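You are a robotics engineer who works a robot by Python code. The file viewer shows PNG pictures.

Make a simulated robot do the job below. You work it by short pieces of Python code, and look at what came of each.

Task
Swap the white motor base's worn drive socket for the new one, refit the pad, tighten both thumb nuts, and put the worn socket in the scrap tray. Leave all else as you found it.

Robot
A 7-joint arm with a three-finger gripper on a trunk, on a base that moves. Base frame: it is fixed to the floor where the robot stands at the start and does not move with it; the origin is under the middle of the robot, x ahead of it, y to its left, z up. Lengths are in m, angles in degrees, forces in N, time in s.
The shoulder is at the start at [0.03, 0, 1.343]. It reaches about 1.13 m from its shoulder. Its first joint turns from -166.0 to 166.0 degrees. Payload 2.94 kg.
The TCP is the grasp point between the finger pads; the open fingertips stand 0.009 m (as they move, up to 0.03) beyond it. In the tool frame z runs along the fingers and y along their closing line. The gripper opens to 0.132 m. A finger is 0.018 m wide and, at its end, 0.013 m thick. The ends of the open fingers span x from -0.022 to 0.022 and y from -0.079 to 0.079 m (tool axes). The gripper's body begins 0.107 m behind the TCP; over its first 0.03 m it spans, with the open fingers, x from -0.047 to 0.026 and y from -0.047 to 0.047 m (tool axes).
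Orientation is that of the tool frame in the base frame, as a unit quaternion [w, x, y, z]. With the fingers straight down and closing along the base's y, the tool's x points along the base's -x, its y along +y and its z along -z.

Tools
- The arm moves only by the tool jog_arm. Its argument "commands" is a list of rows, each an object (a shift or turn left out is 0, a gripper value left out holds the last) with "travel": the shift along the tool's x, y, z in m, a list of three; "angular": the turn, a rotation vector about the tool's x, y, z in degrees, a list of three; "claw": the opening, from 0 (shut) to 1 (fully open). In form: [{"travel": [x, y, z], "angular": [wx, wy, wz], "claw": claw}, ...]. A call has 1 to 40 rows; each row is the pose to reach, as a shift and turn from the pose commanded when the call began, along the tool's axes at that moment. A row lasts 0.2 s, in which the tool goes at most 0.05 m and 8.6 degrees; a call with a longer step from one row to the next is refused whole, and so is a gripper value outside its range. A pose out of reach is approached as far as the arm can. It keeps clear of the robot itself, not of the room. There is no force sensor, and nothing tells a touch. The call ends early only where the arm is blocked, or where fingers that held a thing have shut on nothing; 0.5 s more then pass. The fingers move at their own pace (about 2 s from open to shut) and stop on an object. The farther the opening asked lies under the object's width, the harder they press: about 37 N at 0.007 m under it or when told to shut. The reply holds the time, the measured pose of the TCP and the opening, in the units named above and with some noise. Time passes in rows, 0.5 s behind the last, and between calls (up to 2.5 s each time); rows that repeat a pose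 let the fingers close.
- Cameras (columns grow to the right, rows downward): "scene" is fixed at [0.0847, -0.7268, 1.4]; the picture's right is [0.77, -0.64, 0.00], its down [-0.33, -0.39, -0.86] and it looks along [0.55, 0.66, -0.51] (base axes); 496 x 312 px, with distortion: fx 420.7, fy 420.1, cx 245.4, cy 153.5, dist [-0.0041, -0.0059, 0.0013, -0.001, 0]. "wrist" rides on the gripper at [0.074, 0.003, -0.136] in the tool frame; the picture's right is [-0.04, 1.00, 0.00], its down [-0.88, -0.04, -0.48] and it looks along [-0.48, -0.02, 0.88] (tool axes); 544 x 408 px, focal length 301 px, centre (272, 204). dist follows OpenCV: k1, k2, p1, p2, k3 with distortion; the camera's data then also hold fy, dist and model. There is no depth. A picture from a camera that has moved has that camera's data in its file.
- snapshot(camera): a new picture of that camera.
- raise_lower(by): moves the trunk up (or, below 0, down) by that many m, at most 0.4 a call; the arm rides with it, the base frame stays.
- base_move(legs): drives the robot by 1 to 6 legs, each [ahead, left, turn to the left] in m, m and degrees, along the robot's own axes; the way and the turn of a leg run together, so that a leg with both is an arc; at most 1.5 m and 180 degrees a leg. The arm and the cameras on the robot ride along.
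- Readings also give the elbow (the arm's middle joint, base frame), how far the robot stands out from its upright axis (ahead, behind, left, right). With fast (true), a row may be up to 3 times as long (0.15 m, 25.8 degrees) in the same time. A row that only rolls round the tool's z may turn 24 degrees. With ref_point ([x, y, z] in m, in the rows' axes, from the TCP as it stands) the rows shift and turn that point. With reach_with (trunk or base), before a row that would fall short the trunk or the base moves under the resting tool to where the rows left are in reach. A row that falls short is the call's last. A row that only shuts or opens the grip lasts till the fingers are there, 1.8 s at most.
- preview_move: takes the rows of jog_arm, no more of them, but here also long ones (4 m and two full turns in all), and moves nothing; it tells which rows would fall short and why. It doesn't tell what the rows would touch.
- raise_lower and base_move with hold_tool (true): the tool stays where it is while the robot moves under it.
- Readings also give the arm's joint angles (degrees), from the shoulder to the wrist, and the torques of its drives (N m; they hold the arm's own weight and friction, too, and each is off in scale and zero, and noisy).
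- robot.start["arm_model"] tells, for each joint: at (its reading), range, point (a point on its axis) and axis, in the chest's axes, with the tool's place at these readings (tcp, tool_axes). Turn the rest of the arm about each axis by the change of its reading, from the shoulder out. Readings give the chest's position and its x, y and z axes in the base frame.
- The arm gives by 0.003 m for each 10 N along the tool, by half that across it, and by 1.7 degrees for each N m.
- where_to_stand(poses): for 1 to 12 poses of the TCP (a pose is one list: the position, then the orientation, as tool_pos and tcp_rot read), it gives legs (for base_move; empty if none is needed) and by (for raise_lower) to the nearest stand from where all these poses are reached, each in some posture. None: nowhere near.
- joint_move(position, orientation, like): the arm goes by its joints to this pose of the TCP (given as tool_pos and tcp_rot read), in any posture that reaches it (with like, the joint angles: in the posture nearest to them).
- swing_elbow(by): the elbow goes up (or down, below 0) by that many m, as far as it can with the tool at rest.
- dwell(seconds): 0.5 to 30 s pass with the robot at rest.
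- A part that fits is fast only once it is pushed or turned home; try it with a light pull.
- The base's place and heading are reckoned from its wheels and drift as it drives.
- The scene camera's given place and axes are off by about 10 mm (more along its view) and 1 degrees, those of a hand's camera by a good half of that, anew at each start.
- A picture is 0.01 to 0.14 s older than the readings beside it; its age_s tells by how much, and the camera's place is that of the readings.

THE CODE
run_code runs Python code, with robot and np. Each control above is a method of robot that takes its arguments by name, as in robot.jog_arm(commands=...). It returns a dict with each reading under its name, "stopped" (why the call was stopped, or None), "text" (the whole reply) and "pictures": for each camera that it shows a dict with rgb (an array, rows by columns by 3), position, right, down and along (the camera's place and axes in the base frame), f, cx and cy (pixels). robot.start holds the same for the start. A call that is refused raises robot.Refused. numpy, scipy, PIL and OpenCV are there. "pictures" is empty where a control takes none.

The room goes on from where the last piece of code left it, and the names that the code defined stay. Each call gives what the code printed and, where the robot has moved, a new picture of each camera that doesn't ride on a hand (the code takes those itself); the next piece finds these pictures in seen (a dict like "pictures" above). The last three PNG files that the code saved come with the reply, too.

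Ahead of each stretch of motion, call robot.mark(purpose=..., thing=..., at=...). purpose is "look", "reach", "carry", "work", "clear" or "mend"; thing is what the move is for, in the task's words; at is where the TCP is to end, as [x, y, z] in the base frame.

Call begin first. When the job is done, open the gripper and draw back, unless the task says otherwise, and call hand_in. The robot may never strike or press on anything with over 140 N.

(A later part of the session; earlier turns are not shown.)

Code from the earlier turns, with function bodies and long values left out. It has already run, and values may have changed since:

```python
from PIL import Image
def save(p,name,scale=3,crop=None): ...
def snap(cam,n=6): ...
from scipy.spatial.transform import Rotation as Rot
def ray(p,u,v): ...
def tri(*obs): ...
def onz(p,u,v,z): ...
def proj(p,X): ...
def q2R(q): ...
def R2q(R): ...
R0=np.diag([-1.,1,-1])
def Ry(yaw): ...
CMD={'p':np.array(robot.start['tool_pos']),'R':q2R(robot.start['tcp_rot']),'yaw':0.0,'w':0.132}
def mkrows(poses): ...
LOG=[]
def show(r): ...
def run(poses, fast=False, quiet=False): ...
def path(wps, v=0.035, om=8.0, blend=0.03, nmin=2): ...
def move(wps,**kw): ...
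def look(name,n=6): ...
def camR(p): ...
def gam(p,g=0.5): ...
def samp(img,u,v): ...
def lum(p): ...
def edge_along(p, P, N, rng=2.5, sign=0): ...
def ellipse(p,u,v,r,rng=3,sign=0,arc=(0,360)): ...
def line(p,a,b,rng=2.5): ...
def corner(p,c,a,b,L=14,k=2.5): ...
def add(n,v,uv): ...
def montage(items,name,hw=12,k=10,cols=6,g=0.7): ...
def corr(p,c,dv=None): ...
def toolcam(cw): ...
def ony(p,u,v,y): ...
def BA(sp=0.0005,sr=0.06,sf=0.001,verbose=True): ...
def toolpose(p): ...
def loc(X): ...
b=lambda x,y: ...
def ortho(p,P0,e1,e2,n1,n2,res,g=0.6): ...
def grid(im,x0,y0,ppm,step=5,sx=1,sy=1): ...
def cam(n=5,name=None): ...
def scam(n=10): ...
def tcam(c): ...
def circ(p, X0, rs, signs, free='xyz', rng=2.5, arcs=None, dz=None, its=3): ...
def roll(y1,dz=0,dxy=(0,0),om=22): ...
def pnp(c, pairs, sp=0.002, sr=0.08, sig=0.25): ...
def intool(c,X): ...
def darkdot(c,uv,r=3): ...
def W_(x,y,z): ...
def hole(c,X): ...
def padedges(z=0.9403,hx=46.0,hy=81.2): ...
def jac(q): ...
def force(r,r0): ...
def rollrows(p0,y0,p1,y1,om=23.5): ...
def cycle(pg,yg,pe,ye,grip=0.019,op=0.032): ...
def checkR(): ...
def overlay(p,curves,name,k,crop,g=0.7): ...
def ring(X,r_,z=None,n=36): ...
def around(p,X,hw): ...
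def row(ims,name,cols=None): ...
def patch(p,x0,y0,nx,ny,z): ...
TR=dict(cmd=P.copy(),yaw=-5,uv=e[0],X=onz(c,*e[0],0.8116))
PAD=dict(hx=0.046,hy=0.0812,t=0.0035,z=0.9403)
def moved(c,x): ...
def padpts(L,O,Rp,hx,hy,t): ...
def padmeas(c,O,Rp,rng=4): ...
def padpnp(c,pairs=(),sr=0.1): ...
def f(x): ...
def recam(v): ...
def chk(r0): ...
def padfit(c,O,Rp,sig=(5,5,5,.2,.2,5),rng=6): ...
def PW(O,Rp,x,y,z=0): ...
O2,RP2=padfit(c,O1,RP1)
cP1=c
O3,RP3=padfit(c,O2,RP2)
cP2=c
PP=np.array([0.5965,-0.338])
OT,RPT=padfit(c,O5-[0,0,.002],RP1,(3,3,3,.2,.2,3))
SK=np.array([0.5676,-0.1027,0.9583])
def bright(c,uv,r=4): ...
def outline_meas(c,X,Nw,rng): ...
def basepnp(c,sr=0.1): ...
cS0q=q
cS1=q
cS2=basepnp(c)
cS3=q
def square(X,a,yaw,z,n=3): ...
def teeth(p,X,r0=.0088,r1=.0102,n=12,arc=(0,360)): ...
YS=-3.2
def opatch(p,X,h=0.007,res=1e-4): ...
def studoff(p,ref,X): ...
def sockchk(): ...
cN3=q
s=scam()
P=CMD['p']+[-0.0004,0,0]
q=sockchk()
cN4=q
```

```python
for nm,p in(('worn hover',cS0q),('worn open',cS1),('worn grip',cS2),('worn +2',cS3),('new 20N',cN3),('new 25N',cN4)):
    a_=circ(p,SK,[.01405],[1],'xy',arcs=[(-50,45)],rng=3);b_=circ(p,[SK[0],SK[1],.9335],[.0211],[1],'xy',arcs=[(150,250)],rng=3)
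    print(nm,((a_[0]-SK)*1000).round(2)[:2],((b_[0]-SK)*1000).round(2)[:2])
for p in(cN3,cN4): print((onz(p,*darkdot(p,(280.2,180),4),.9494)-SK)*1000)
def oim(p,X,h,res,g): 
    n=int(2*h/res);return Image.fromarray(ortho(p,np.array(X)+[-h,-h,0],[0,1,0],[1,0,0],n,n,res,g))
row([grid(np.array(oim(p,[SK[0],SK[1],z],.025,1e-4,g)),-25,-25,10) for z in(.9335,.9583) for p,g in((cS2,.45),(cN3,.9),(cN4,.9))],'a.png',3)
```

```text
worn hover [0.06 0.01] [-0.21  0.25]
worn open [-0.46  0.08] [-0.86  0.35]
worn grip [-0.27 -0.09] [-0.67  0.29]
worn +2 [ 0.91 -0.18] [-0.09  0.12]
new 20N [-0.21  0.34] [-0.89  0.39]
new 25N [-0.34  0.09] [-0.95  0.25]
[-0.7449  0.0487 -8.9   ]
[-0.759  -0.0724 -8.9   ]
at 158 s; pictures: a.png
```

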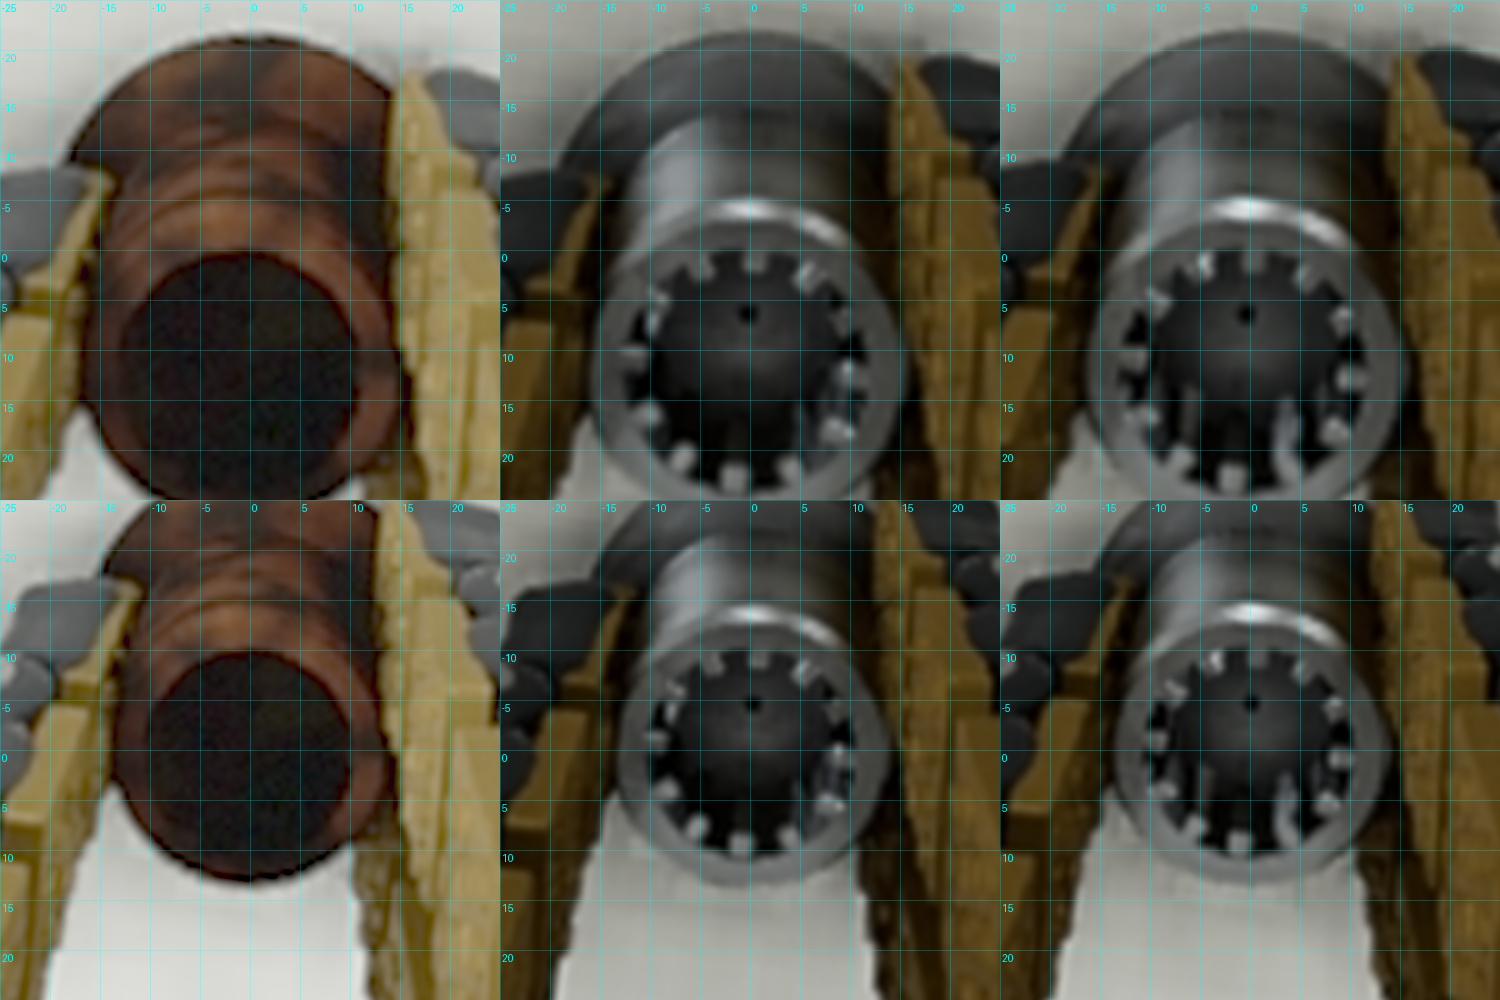

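```python
P=CMD['p'].copy();P[2]=0.9702
r=move([(P,None,None)],v=0.005)
q=sockchk();print((onz(q,*darkdot(q,(280.2,180),4),.9494)-SK)*1000)
```

```text
t 159.3 stop None pos [ 0.5679 -0.1005  0.9686] err mm [ 0.2  2.3 -1.6] rot err [-0.23  0.12  0.11] w 0.0265
  q [10.7, 28.0, 37.4, 89.0, -0.3, 25.4, -7.3] tau [-1.05, -30.51, -21.74, -9.72, 0.16, -0.24, 0.14]
W55 tool [ 0.5692 -0.101   0.9699] -cmd mm [ 1.5  1.8 -0.3] rot [-0.05  0.14  0.05]
base-pnp tool [ 0.567  -0.1031  0.9693] -cmd [-0.7 -0.3 -0.9] drot [-0.02 -0.28 -0.07] 99 0.31
socket bottom - home [-0.78  0.01 -1.84] studs [(array([-0.1, -0.1]), 0.97), (array([0. , 0.1]), 0.97)] dot [280.4 181.2] F [-0.9 -0.6 -3.7]
[-0.741  -0.0217 -8.9   ]
at 159 s; pictures: scene
```

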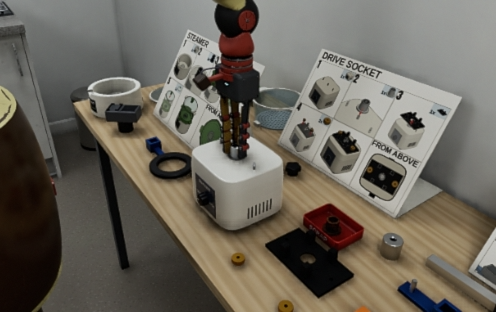

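```python
robot.mark(purpose='clear',thing='new drive socket',at=CMD['p'].tolist())
P=CMD['p'].copy()
r=run([(P,YS,0.040)],quiet=True)
robot.mark(purpose='reach',thing='pad',at=[PP[0],PP[1],0.839])
G=[PP[0]+0.0006,PP[1]]
r=move([([P[0],P[1],1.04],-4,0.055),(G+[1.03],-5,0.09),(G+[0.885],-5,0.092)],v=0.035,blend=0.045)
c=cam();s=scam();cT0=c;OT,RPT=padfit(c,OT-[0,0,.002],RPT,(3,3,3,.1,.1,3))
save(gam(c,.6),'w.png',2.5);save(gam(s,.8),'s.png',14,(205,115,275,185))
```

```text
t 164.7 stop None pos [ 0.598  -0.337   0.8868] err mm [0.9 1.  1.8] rot err [-0.12 -0.11  0.3 ] w 0.0904
  q [30.8, 49.2, 31.1, 67.4, 0.1, 31.8, -26.1] tau [-0.75, -34.75, -20.77, -9.32, 0.01, -0.05, 0.18]
W56 tool [ 0.5989 -0.338   0.8864] -cmd mm [ 1.8 -0.   1.4] rot [-0.03 -0.24  0.07]
pad [ 0.5649 -0.3362  0.8059] rpy [ 0.06 -0.03 -4.91] [41, 1, 30, 0] 0.1
   in tool [34.45 -1.14 80.37] [0.07 0.21 0.02]
at 165 s; pictures: scene, w.png, s.png
```

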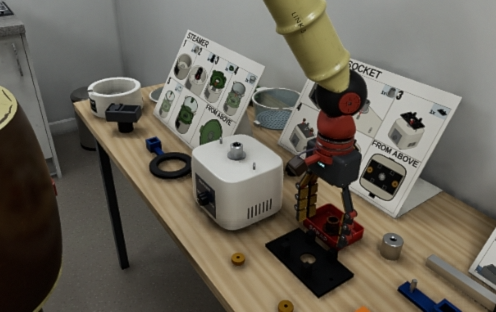

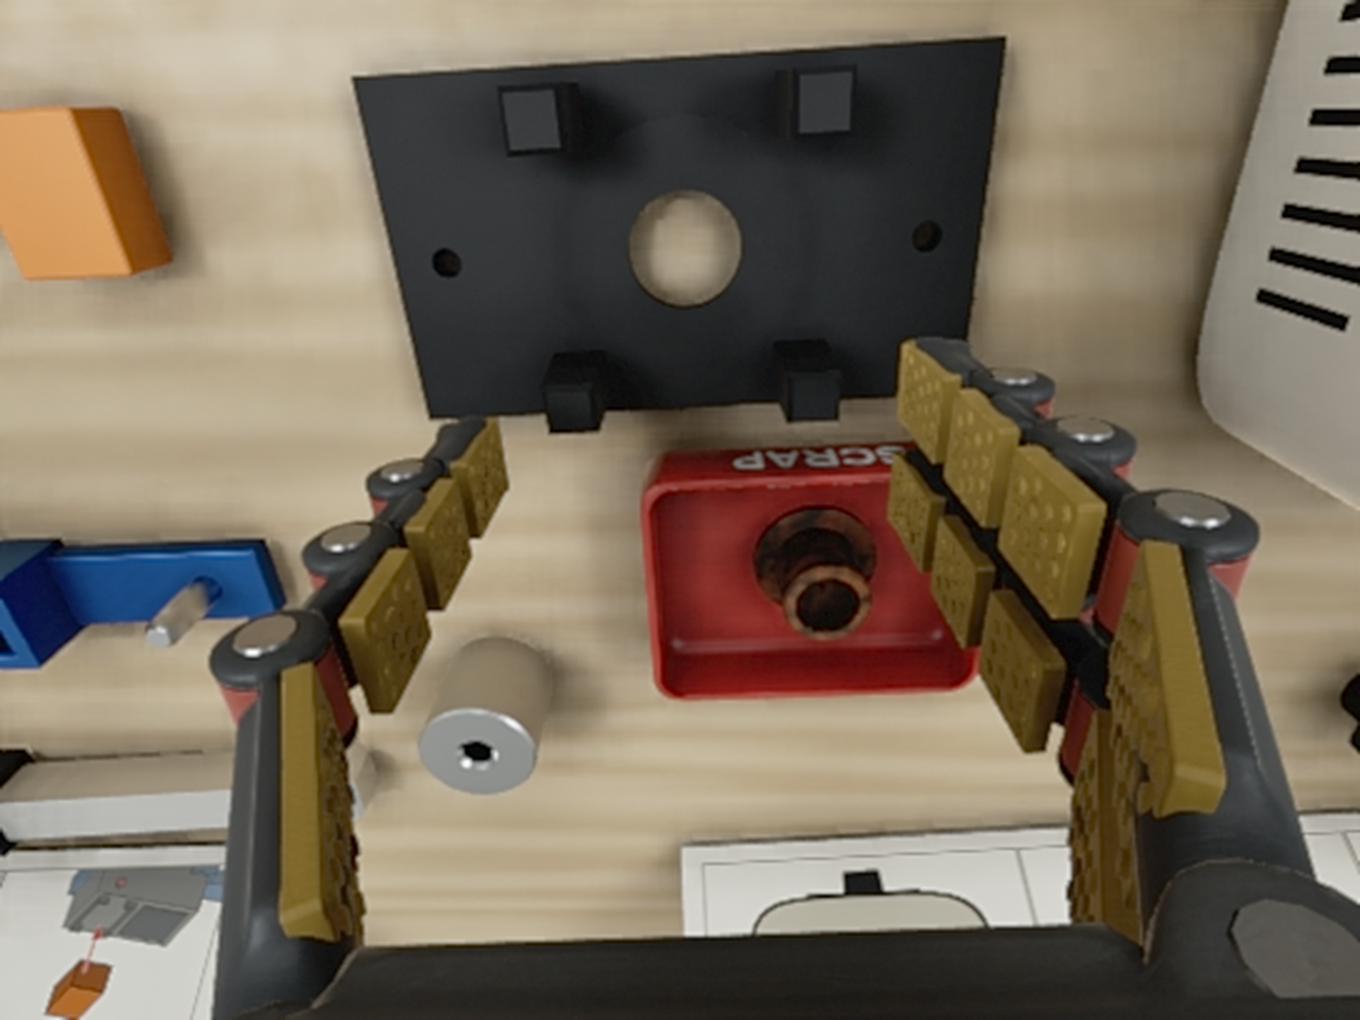

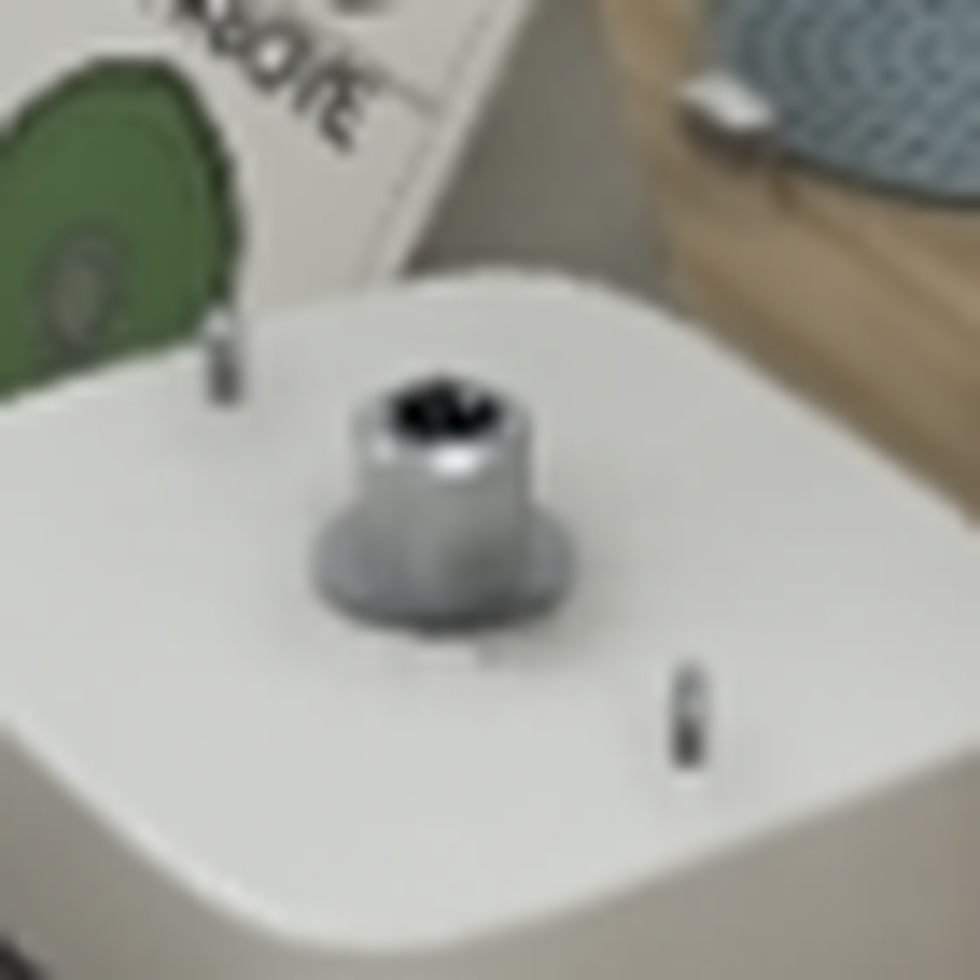

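```python
import inspect
def padmeas(c,O,Rp,rng=4):
    out=[]
    for ax,sg in((0,-1),(0,1),(1,-1),(1,1)):
        n=Rp[:,ax]*sg;h=(PAD['hx'],PAD['hy'])[ax];side=float((c['position']-O)@n>h)
        u=np.linspace(-.93,.93,50 if ax==0 else 30);L=np.zeros((len(u),3));L[:,ax]=sg;L[:,1-ax]=u;L[:,2]=side
        X=padpts(L,O,Rp,PAD['hx'],PAD['hy'],PAD['t']);P=proj(c,X);d=P[-1]-P[0];N=np.array([d[1],-d[0]]);N/=np.linalg.norm(N)
        N*=np.sign(N@(proj(c,X[0]+n*.002)-P[0]));N=np.tile(N,(len(u),1))
        off,st=edge_along(c,P,N,rng,1);Q=P+N*off[:,None];H,Wd=c['rgb'].shape[:2]
        i_=samp(np.asarray(c['rgb'],float),*(Q-2.5*N).T);o_=samp(np.asarray(c['rgb'],float),*(Q+1.8*N).T)
        ok=(st>12)&(i_.max(1)<70)&(o_[:,0]>70)&(o_[:,2]>0.5*o_[:,0])&(P[:,0]>5)&(P[:,0]<Wd-5)&(P[:,1]>5)&(P[:,1]<H-45)
        out.append((L[ok],Q[ok],N[ok]))
    return [np.concatenate(a) for a in zip(*out)]+[[len(o[0]) for o in out]]
OT,RPT=padfit(c,OT,RPT,(3,3,3,.1,.1,3))
d=OT-(c['t']+Ry(-5)@np.array([.0342,-.0002,.0335]));print(d)
P=CMD['p']+d+[0,0,-0.0004]
r=move([(P,None,0.086)],v=0.015)
c=cam();OT,RPT=padfit(c,OT,RPT,(3,3,3,.1,.1,3))
```

```text
pad [ 0.5648 -0.3363  0.8058] rpy [ 0.05 -0.03 -4.91] [50, 4, 30, 17] 0.09
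   in tool [34.46 -1.19 80.51] [0.06 0.21 0.01]
[-0.     -0.0011 -0.0472]
t 166.1 stop None pos [ 0.5976 -0.3384  0.8387] err mm [0.5067 0.6531 1.2571] rot err [0.   0.11 0.19] w 0.0864
  q [30.9, 54.6, 31.0, 63.8, 0.2, 30.2, -26.2] tau [-0.65, -35.43, -20.36, -8.92, 0.07, -0.09, 0.05]
W57 tool [ 0.5976 -0.3389  0.8408] -cmd mm [0.5 0.1 3.3] rot [ 0.2  -0.01  0.17]
pad [ 0.564  -0.3363  0.8067] rpy [ 0.05 -0.02 -4.79] [50, 0, 30, 20] 0.1
   in tool [33.75 -0.28 34.08] [-0.15 -0.02  0.03]
at 166 s; pictures: scene
```

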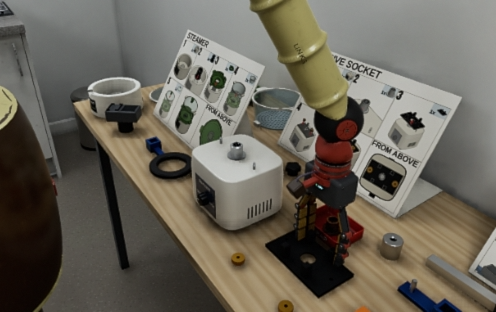

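```python
P=CMD['p'].copy()
r=run([(P,-5,0.070),(P,-5,0.070)])
robot.mark(purpose='carry',thing='pad',at=[0.601,-0.105,0.974])
XP=[0.6014,-0.1050]
if 0.076<r['gripper_width']<0.080:
    r=move([([P[0],P[1],1.035],None,None),(XP+[1.035],None,None),(XP+[1.003],None,None)],v=0.03,blend=0.035)
    rQ0=r
    c=cam(8);s=scam();cQ0=c
    OQ,RQ=padfit(c,c['t']+c['Rt']@np.array([.0338,-.0003,.0338]),c['Rt']@R0,(2,2,2,1,1,1))
    save(gam(c,.5),'w.png',3.5,(90,0,470,300));save(gam(s,.6),'s.png',8,(185,90,305,240))
```

```text
t 167.2 stop None pos [ 0.5958 -0.3361  0.84  ] err mm [-1.2933  2.9531  2.5571] rot err [0.12 0.11 0.07] w 0.0788
  q [30.9, 54.6, 31.1, 63.9, 0.2, 30.2, -26.2] tau [-0.85, -35.15, -20.08, -8.86, 0.02, -0.32, 0.24]
t 171.8 stop None pos [ 0.6013 -0.1056  1.006 ] err mm [-0.1 -0.6  3. ] rot err [-0.12 -0.11  0.07] w 0.0788
  q [10.6, 27.5, 35.0, 85.8, -0.1, 31.3, -5.6] tau [-0.1, -29.04, -21.06, -9.76, 0.14, -0.07, 0.11]
W58 tool [ 0.6017 -0.1063  1.0068] -cmd mm [ 0.3 -1.3  3.8] rot [-0.01 -0.2   0.12]
pad [ 0.5689 -0.1038  0.9721] rpy [-0.12 -0.11 -4.73] [50, 18, 22, 19] 0.09
   in tool [33.02 -0.32 34.59] [-0.12  0.08  0.16]
at 172 s; pictures: scene, w.png, s.png
```

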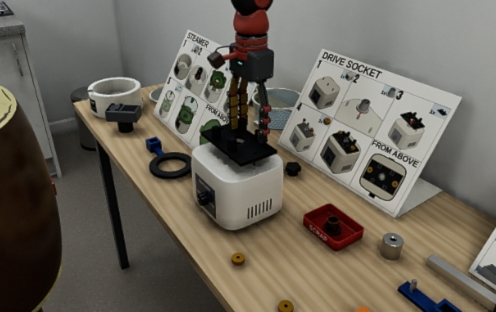

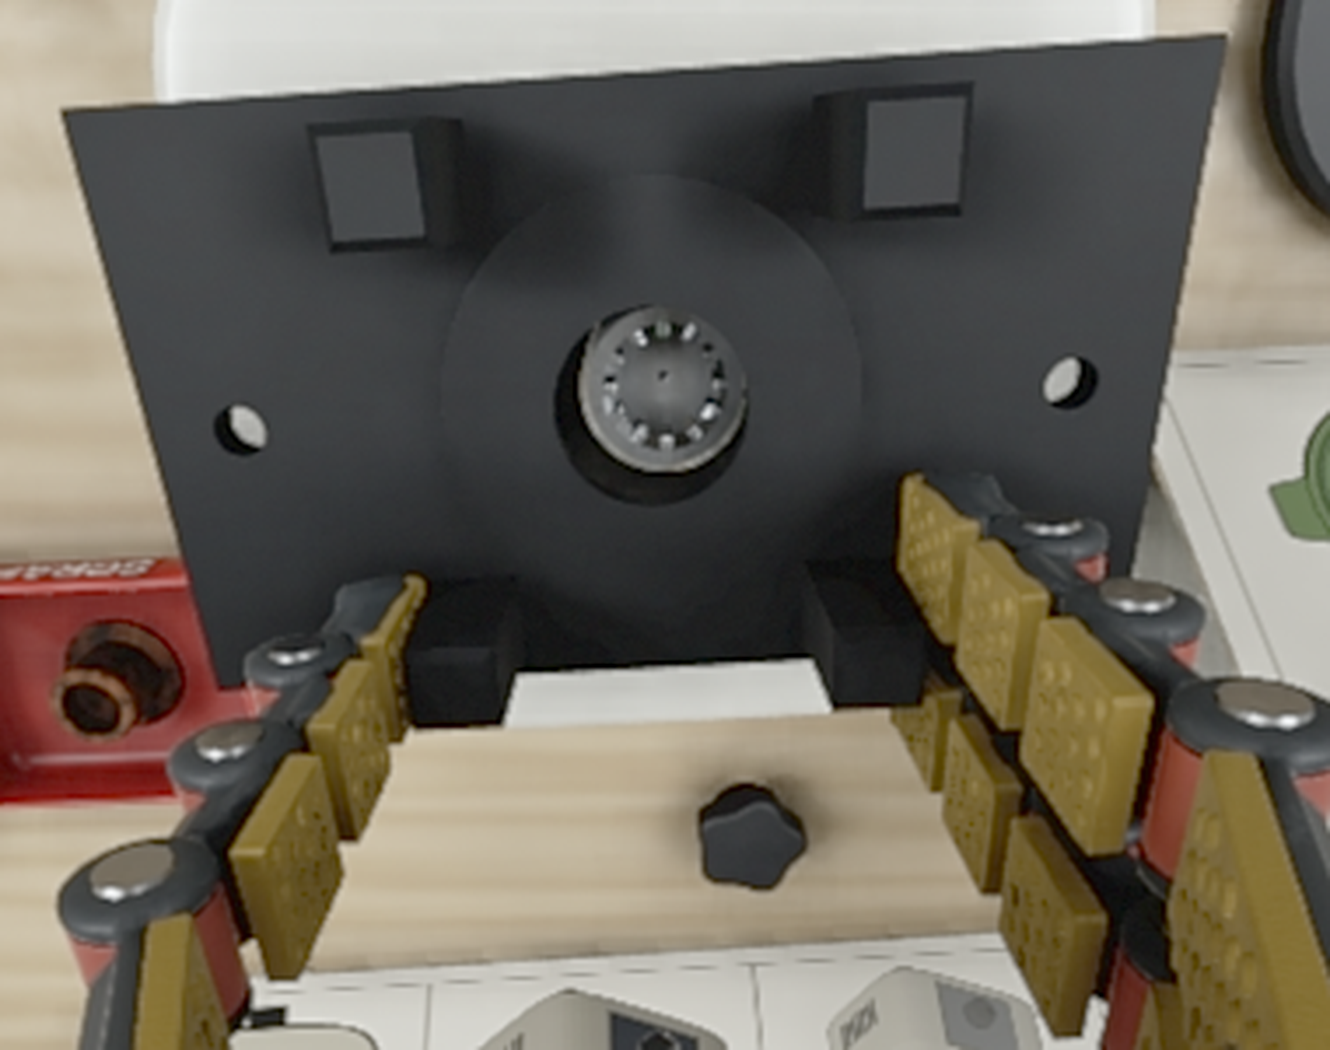

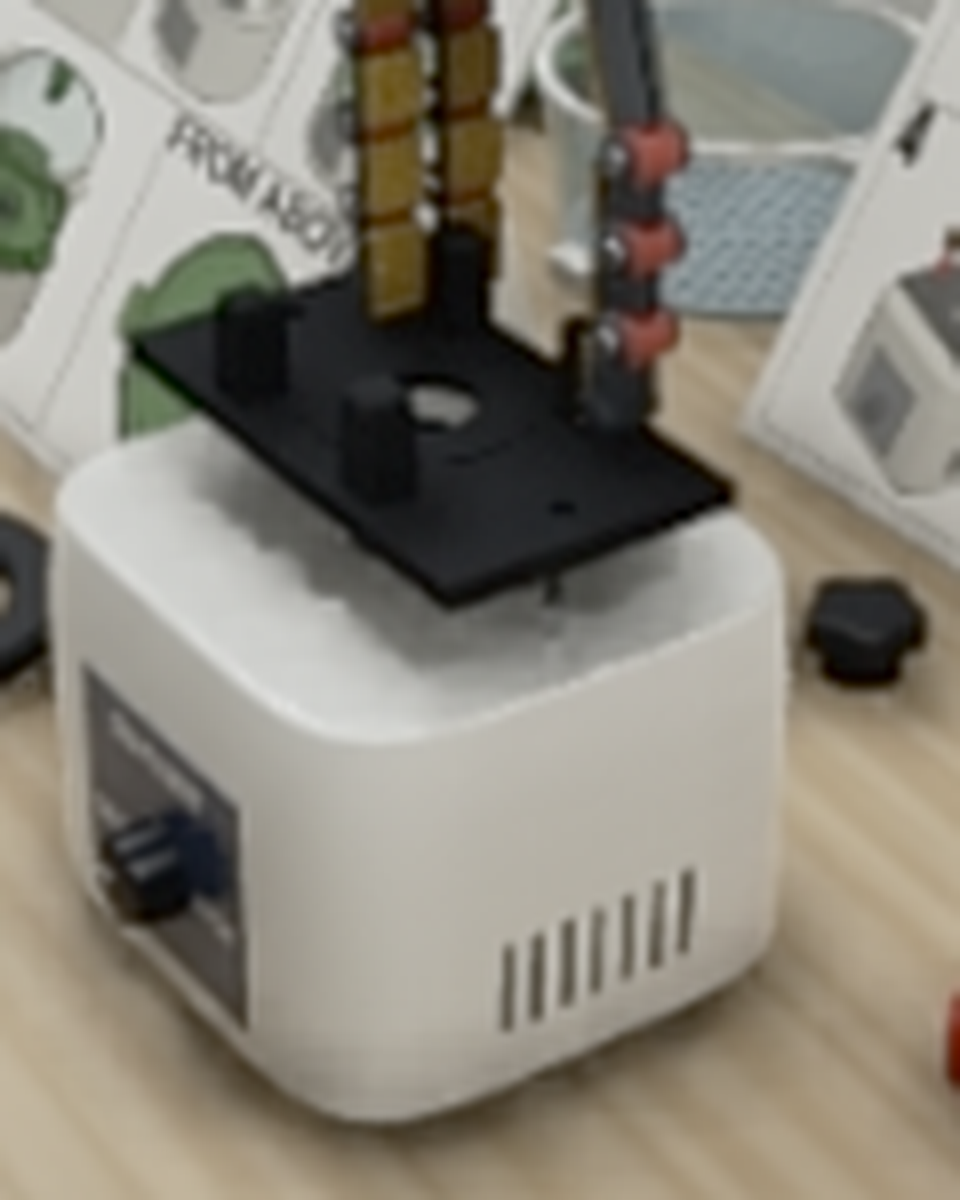

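```python
PIN=(c['Rt'].T@(OQ-c['t']),c['Rt'].T@RQ)
def padchk(c):
    O,Rq=padfit(c,c['t']+c['Rt']@PIN[0],c['Rt']@PIN[1],(2,2,2,1,1,1))
    X=onz(c,*darkdot(c,proj(c,[SK[0],SK[1],.9494]),5),.9494);d=X-O;print('socket - pad centre mm',(d*1000)[:2].round(2),'pad above home',round((O[2]-.9407)*1000,1),'F',force(LOG[-1],rQ0));return d
for p,O in((cP1,O2),(cP2,O3)): print((onz(p,*darkdot(p,proj(p,[SK[0],SK[1],.9494]),5),.9494)-O)*1000)
d=padchk(c)
r=move([(CMD['p']+[d[0],d[1],-0.004],None,None)],v=0.003)
c=cam();d=padchk(c)
```

```text
[0.5067 0.585  8.6927]
[0.3684 0.6913 8.2536]
pad [ 0.5689 -0.1039  0.972 ] rpy [-0.04 -0.11 -4.73] [50, 18, 22, 19] 0.1
   in tool [33.02 -0.37 34.59] [-0.05  0.09  0.15]
socket - pad centre mm [-0.67  2.36] pad above home 31.3 F [-0. -0. -0.]
t 172.9 stop None pos [ 0.6011 -0.1017  1.0009] err mm [0.3741 0.9368 1.9   ] rot err [-0.12 -0.11  0.07] w 0.0788
  q [10.2, 27.9, 35.3, 85.7, -0.1, 30.7, -5.2] tau [-0.85, -29.5, -21.05, -9.87, 0.13, 0.0, 0.04]
W59 tool [ 0.601  -0.1037  1.001 ] -cmd mm [ 0.3 -1.1  2. ] rot [-0.19 -0.19 -0.03]
pad [ 0.5682 -0.1013  0.9663] rpy [-0.24 -0.18 -4.87] [50, 18, 22, 20] 0.1
   in tool [33.03 -0.35 34.56] [-0.07  0.03  0.16]
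socket - pad centre mm [ 0.06 -1.14] pad above home 25.6 F [ 0.1 -0.7 -0.6]
at 173 s; pictures: scene
```

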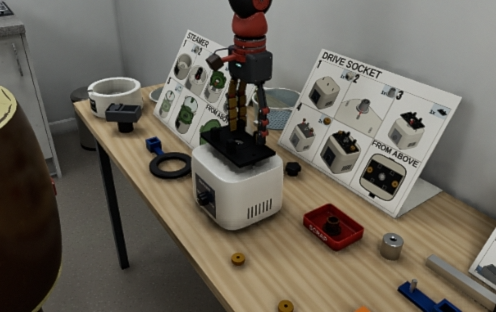

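```python
P=CMD['p']+[-0.0001,-0.0011,0]
r=run([(P+[0,0,-z],-5,None) for z in(.0005,.002,.005,.008,.010)])
c=cam();d=padchk(c);s=scam()
save(gam(c,.5),'w.png',3.5,(90,0,470,300));save(gam(s,.6),'s.png',8,(185,90,305,240))
```

```text
t 174.1 stop None pos [ 0.6008 -0.1023  0.9912] err mm [0.1741 1.4368 2.2   ] rot err [-0.12 -0.11  0.07] w 0.0788
  q [10.2, 28.8, 35.5, 85.2, -0.1, 30.1, -5.2] tau [-0.67, -29.77, -21.2, -9.59, 0.02, -0.01, 0.14]
W60 tool [ 0.6021 -0.102   0.9914] -cmd mm [1.5 1.7 2.4] rot [-0.1  -0.1   0.03]
pad [ 0.5692 -0.0996  0.9568] rpy [-0.08 -0.15 -4.81] [50, 18, 23, 20] 0.1
   in tool [33.03 -0.4  34.54] [ 0.01 -0.04  0.16]
socket - pad centre mm [-0.37 -0.62] pad above home 16.1 F [ 0.3 -0.3 -0.7]
at 174 s; pictures: scene, w.png, s.png
```

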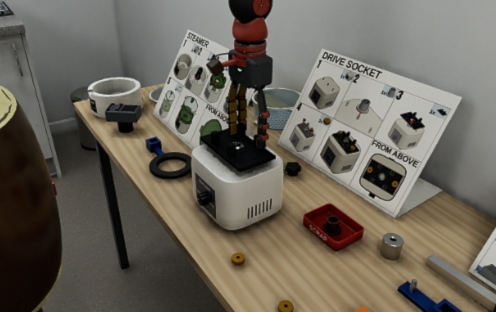

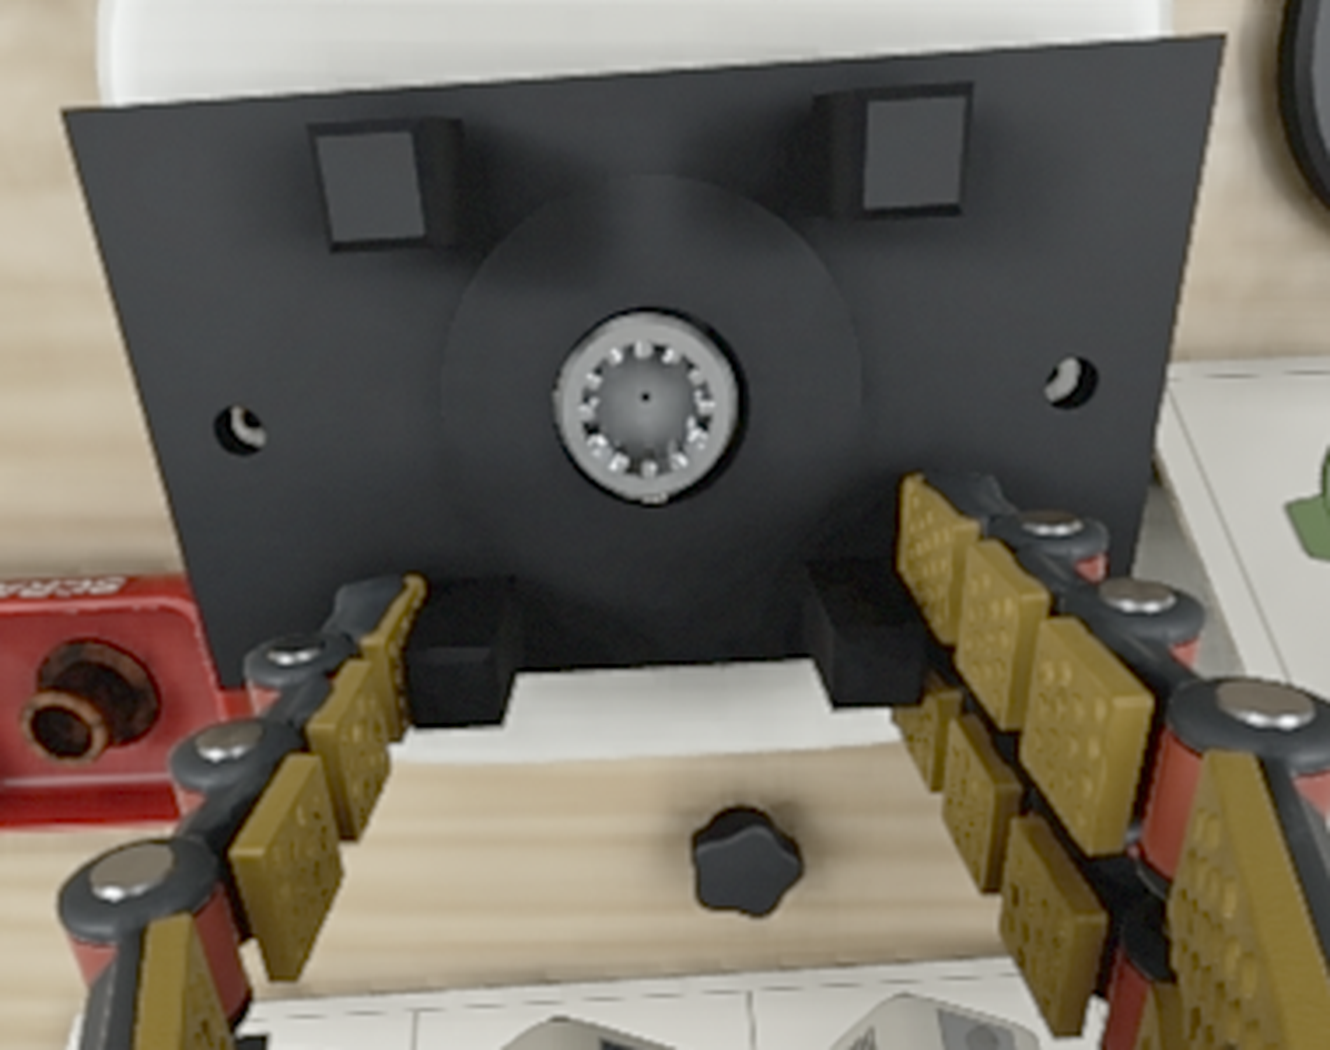

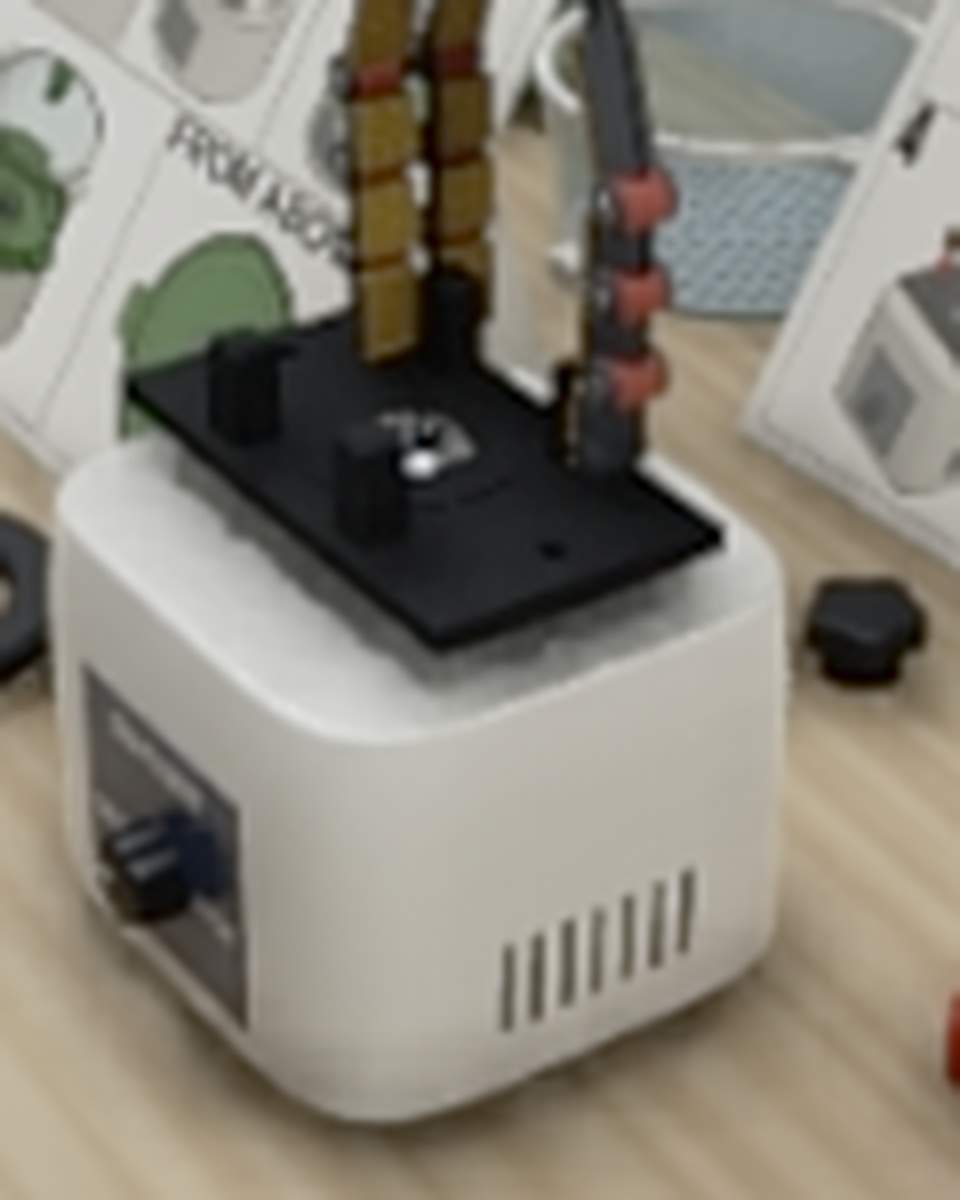

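```python
robot.mark(purpose='work',thing='pad',at=[0.601,-0.104,0.975])
P=CMD['p']+[-0.0003,-0.0007,0]
r=run([(P+[0,0,-z],-5,None) for z in(.0005,.002,.004,.006)])
c=cam();d=padchk(c)
if force(r,rQ0)[2]<5:
    P=CMD['p'].copy()
    r=run([(P+[0,0,-z],-5,None) for z in(.002,.005,.008,.0105,.0125,.0135)])
    c=cam();d=padchk(c)
s=scam()
save(gam(c,.5),'w.png',3.5,(90,0,470,300));save(gam(s,.6),'s.png',8,(185,90,305,240))
```

```text
t 175.3 stop None pos [ 0.5999 -0.1047  0.9836] err mm [-0.4259 -0.2632  0.6   ] rot err [-0.12 -0.11  0.07] w 0.0788
  q [10.4, 29.4, 35.8, 84.9, 0.0, 29.6, -5.6] tau [-0.41, -30.02, -20.74, -8.93, 0.02, -0.09, 0.15]
W61 tool [ 0.6012 -0.1054  0.9846] -cmd mm [ 0.9 -1.   1.6] rot [-0.11 -0.18  0.09]
pad [ 0.5683 -0.1031  0.9501] rpy [ 0.04 -0.28 -4.76] [50, 16, 23, 18] 0.1
   in tool [33.05 -0.48 34.48] [ 0.14 -0.09  0.15]
socket - pad centre mm [0.17 0.91] pad above home 9.4 F [ 0.3 -0.   0.4]
t 176.7 stop None pos [ 0.5995 -0.1034  0.9752] err mm [-0.8259  1.0368  5.7   ] rot err [ 0.11 -0.    0.07] w 0.0788
  q [10.5, 30.6, 35.9, 84.1, 0.3, 29.1, -5.8] tau [-2.14, -24.65, -17.4, -8.15, 0.52, -0.75, 0.06]
W62 tool [ 0.6006 -0.1043  0.9755] -cmd mm [0.3 0.1 6. ] rot [ 0.04 -0.04  0.16]
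pad [ 0.5677 -0.1018  0.941 ] rpy [-0.07 -0.01 -4.69] [50, 9, 24, 26] 0.1
   in tool [33.05 -0.32 34.48] [-0.12  0.03  0.16]
socket - pad centre mm [0.44 0.78] pad above home 0.3 F [-2.7 -2.7 10.6]
at 177 s; pictures: scene, w.png, s.png
```

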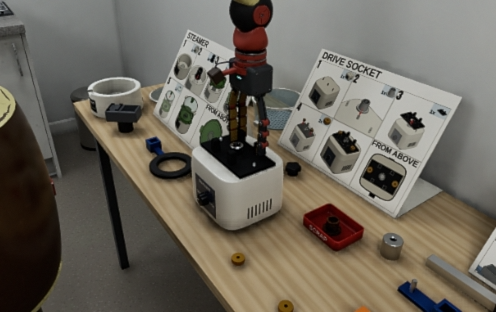

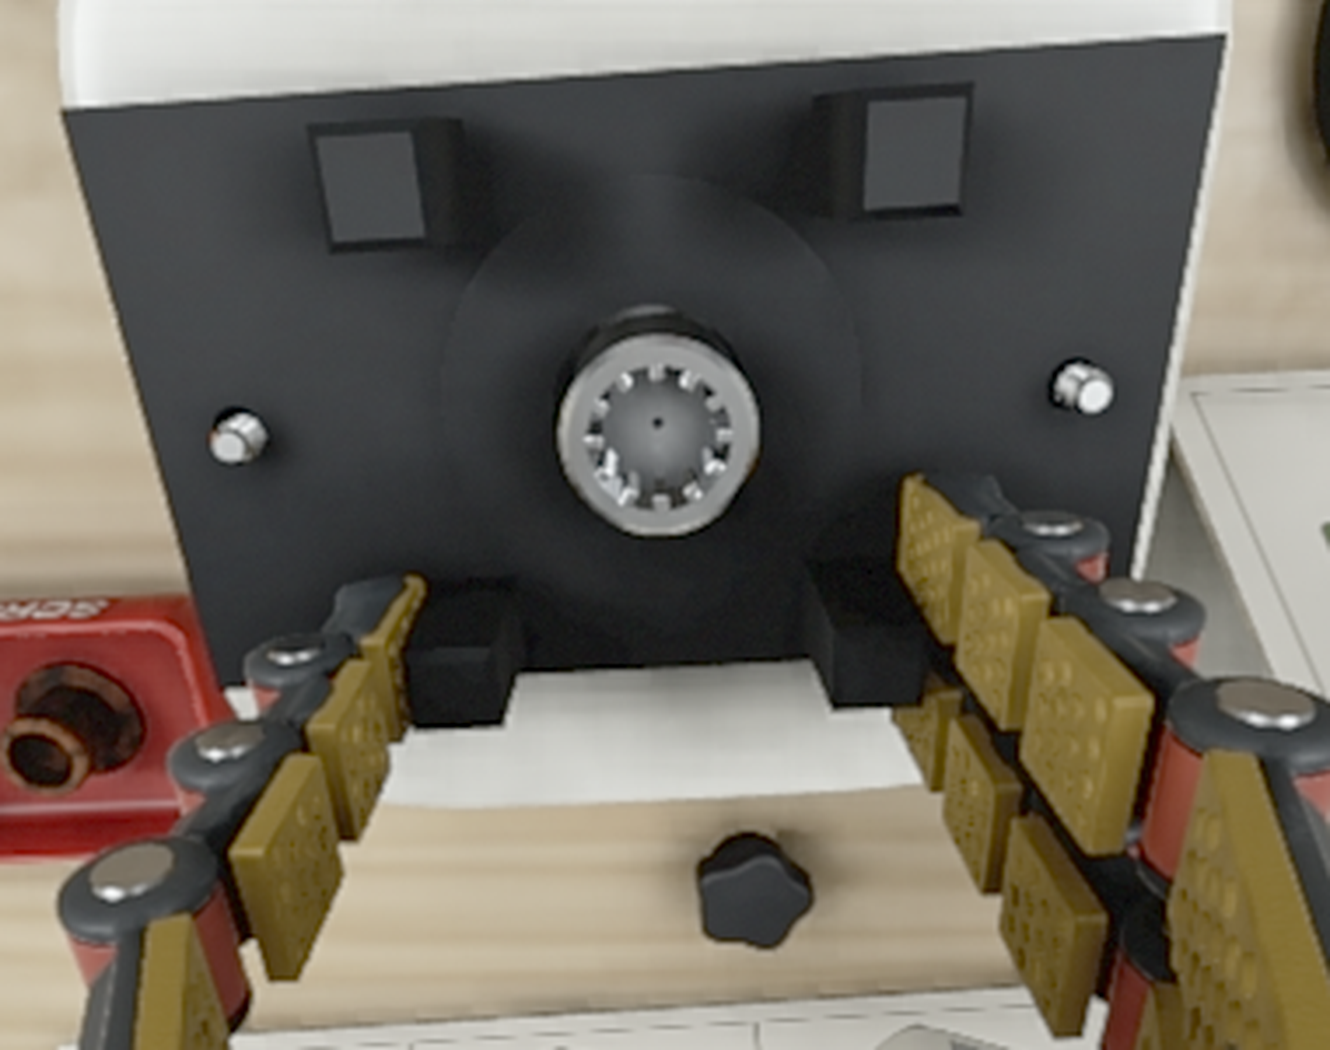

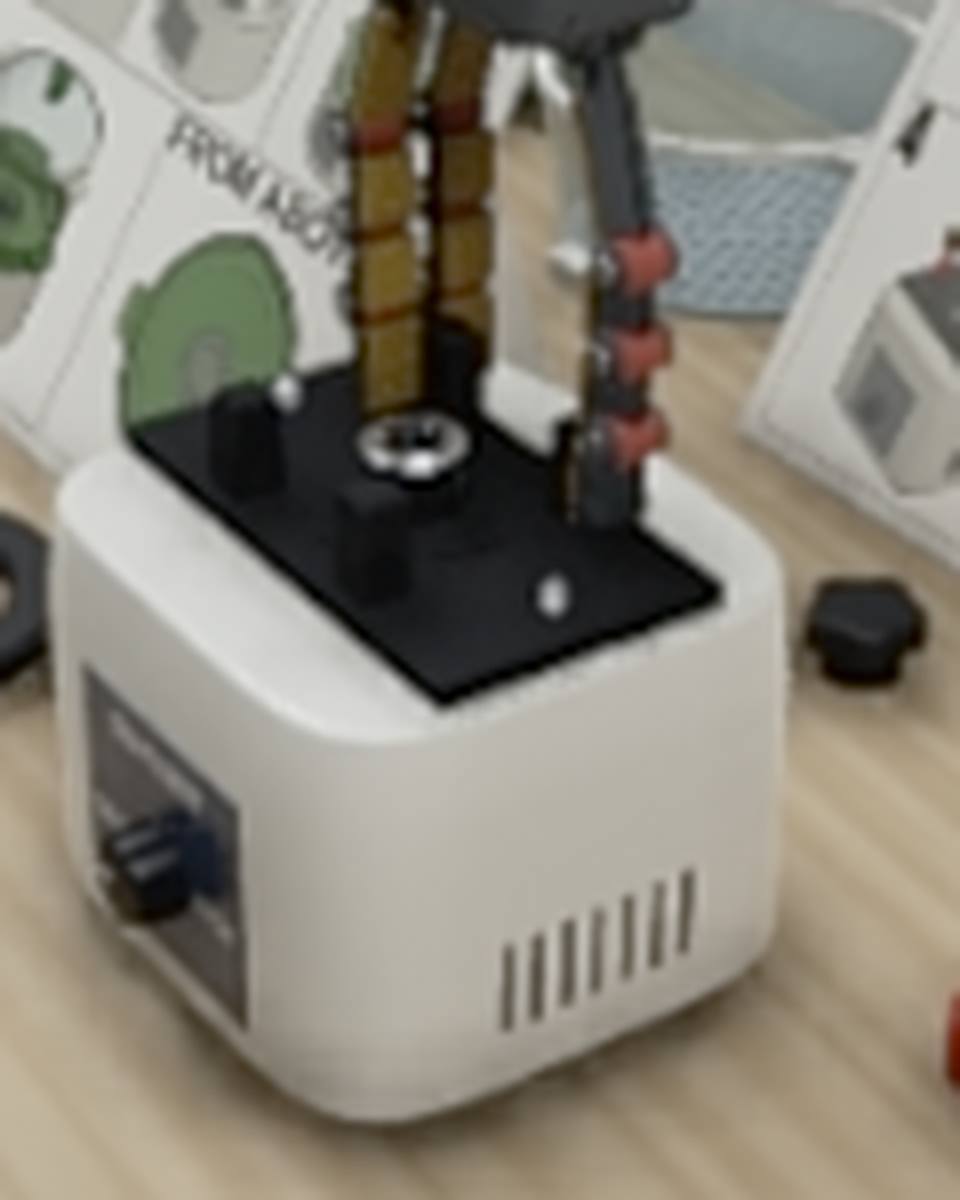

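```python
cQ3=c
P=CMD['p']+[0,0,0.003]
robot.mark(purpose='clear',thing='pad',at=P.tolist())
r=run([(P,-5,None),(P,-5,0.090)],quiet=True)
c=cam();cQ4=c;d=padchk(c)
robot.mark(purpose='reach',thing='right thumb nut',at=[0.4527,-0.2515,0.834])
G=[0.4523,-0.2507]
r=move([([P[0],P[1],1.045],0,0.088),(G+[1.03],35,0.05),(G+[0.856],60,0.042)],v=0.035,blend=0.04)
c=cam();uv=hole(c,TR['X']);X=onz(c,*uv,0.8116);print(uv,X,intool(c,X))
save(gam(c,.7),'w.png',2)
```

```text
W63 tool [ 0.6002 -0.1035  0.9722] -cmd mm [-0.1  1.  -0.3] rot [ 0.05 -0.03  0.03]
pad [ 0.567  -0.1016  0.9402] rpy [-0.38 -0.18 -4.75] [50, 13, 24, 23] 0.1
   in tool [33.26 -0.99 32.04] [-0.43 -0.16  0.23]
socket - pad centre mm [-0.29  0.24] pad above home -0.5 F [ 0.2 -0.3  1.6]
t 181.9 stop None pos [ 0.4499 -0.2488  0.8577] err mm [-2.4  1.9  1.7] rot err [-0.04 -0.16 -0.25] w 0.0437
  q [30.9, 34.7, 45.6, 87.4, 0.2, 11.9, -90.9] tau [-0.45, -27.48, -16.91, -4.83, 0.05, -0.07, 0.13]
W64 tool [ 0.451  -0.2495  0.8573] -cmd mm [-1.3  1.2  1.3] rot [-0.05 -0.15 -0.21]
[275.4167 165.9857] [ 0.4532 -0.2503  0.8116] [-0.3595 -2.2325 45.6588]
at 182 s; pictures: scene, w.png
```

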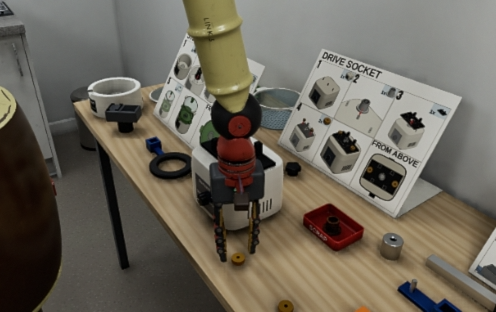

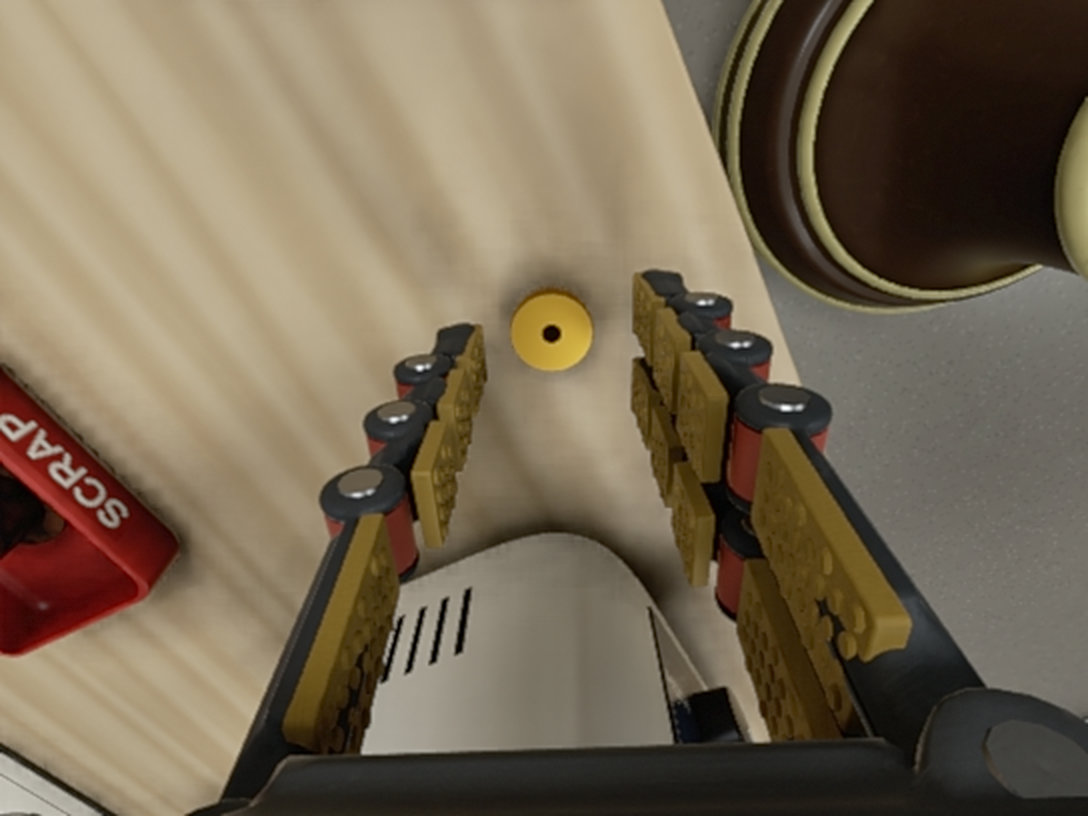

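```python
P=np.array([G[0]+0.0015,G[1]-0.0004,0.8313])
r=move([(P,None,0.035)],v=0.012)
c=cam();uv=ellipse(c,280,181,5.2,3.5,1)[0];X=onz(c,*uv,0.8116);print(uv,X,intool(c,X))
```

```text
t 183.0 stop None pos [ 0.4536 -0.2484  0.8344] err mm [-0.2  2.7  3.1] rot err [ 0.    0.   -0.16] w 0.0343
  q [30.7, 38.1, 45.7, 84.8, 0.2, 11.2, -90.7] tau [0.12, -27.03, -16.7, -5.17, -0.04, -0.09, 0.07]
W65 tool [ 0.4544 -0.2505  0.835 ] -cmd mm [0.6 0.6 3.7] rot [ 0.06  0.08 -0.21]
[279.7302 178.5485] [ 0.4542 -0.2508  0.8116] [ 0.3809  0.0532 23.4153]
at 183 s; pictures: scene
```

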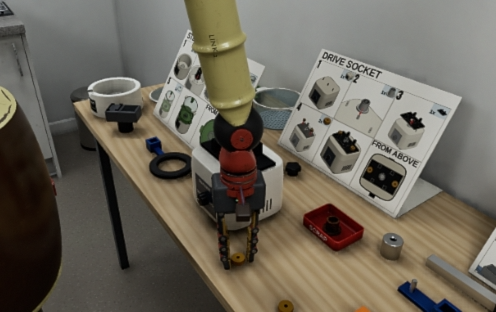

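```python
P=CMD['p']+[0,0,-0.001]
r=run([(P,60,None),(P,60,0.019),(P,60,0.019)])
c=cam();print(ellipse(c,280,180,5.2,3,1));cK0=c
robot.mark(purpose='carry',thing='right thumb nut',at=[0.562,-0.1688,0.982])
XY=[0.5609,-0.1683]
O0=np.array([0.5676,-0.1030,0.9406]);RP0=Rot.from_euler('z',-4.78,degrees=True).as_matrix()
if 0.023<r['gripper_width']<0.028:
    r=move([([P[0],P[1],1.035],110,None),(XY+[1.035],145,None),(XY+[0.9875],151,None)],v=0.03,blend=0.035)
    rK0=r
    c=cam(8);q=padpnp(c);cK1=q;print(ellipse(c,280,180,5.2,3,1))
    save(gam(c,.6),'w.png',2.5)
q4=padpnp(cQ4)
ims=[]
for p,y in((q4,-66.35),(q4,66.35),(cK1,66.35)):
    X=PW(O0,RP0,0,y,6.4);f_=circ(p,X,[.0022],[-1],'xy',rng=2);print((RP0.T@(f_[0]-O0)*1000).round(2),f_[2:])
    ims.append(overlay(p,[ring(f_[0],.0022,n=12)],None,16,around(p,X,14),0.8))
for p in(q4,cK1): print((RP0.T@(onz(p,*darkdot(p,proj(p,O0+[0,0,.0088]),3),.9494)-O0)*1000).round(2))
row(ims,'a.png')
```

```text
t 184.5 stop None pos [ 0.4534 -0.2498  0.8315] err mm [-0.4  1.3  1.2] rot err [-0.14 -0.21 -0.25] w 0.0253
  q [30.7, 38.0, 45.9, 84.9, 0.0, 10.6, -90.5] tau [-0.78, -27.49, -17.13, -5.26, -0.04, 0.07, 0.16]
W66 tool [ 0.4535 -0.2505  0.8329] -cmd mm [-0.3  0.6  2.6] rot [-0.11 -0.14 -0.15]
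(array([279.6282, 180.8206]), (10.07, 11.01), 0.09, 72)
t 188.0 stop None pos [ 0.5595 -0.1667  0.9894] err mm [-1.4  1.6  1.9] rot err [ 0.11 -0.03 -0.07] w 0.0253
  q [17.7, 26.2, 37.6, 88.1, 0.4, 27.9, -169.0] tau [-0.27, -27.95, -20.26, -8.71, -0.04, -0.1, 0.17]
W67 tool [ 0.56   -0.1691  0.9899] -cmd mm [-0.9 -0.8  2.4] rot [ 0.11  0.01 -0.22]
pad-pnp tool [ 0.5603 -0.17    0.9891] -cmd [-0.6 -1.7  1.6] drot [-0.02  0.   -0.01] [15, 50, 16, 19] med 0.1 []
(array([279.5944, 180.8378]), (10.15, 11.28), 0.08, 72)
pad-pnp tool [ 0.6008 -0.1047  0.9726] -cmd [ 0.5 -0.2  0.1] drot [ 0.01  0.04 -0.01] [50, 14, 24, 23] med 0.1 []
[  0.29 -66.29   6.4 ] (0.12196048610930141, 60)
[ 0.15 67.3   6.4 ] (0.10754356822613204, 60)
[-0.77 68.01  6.4 ] (0.21597405191133062, 60)
[-0.23  0.48  8.8 ]
[0.03 0.39 8.8 ]
at 188 s; pictures: scene, w.png, a.png
```

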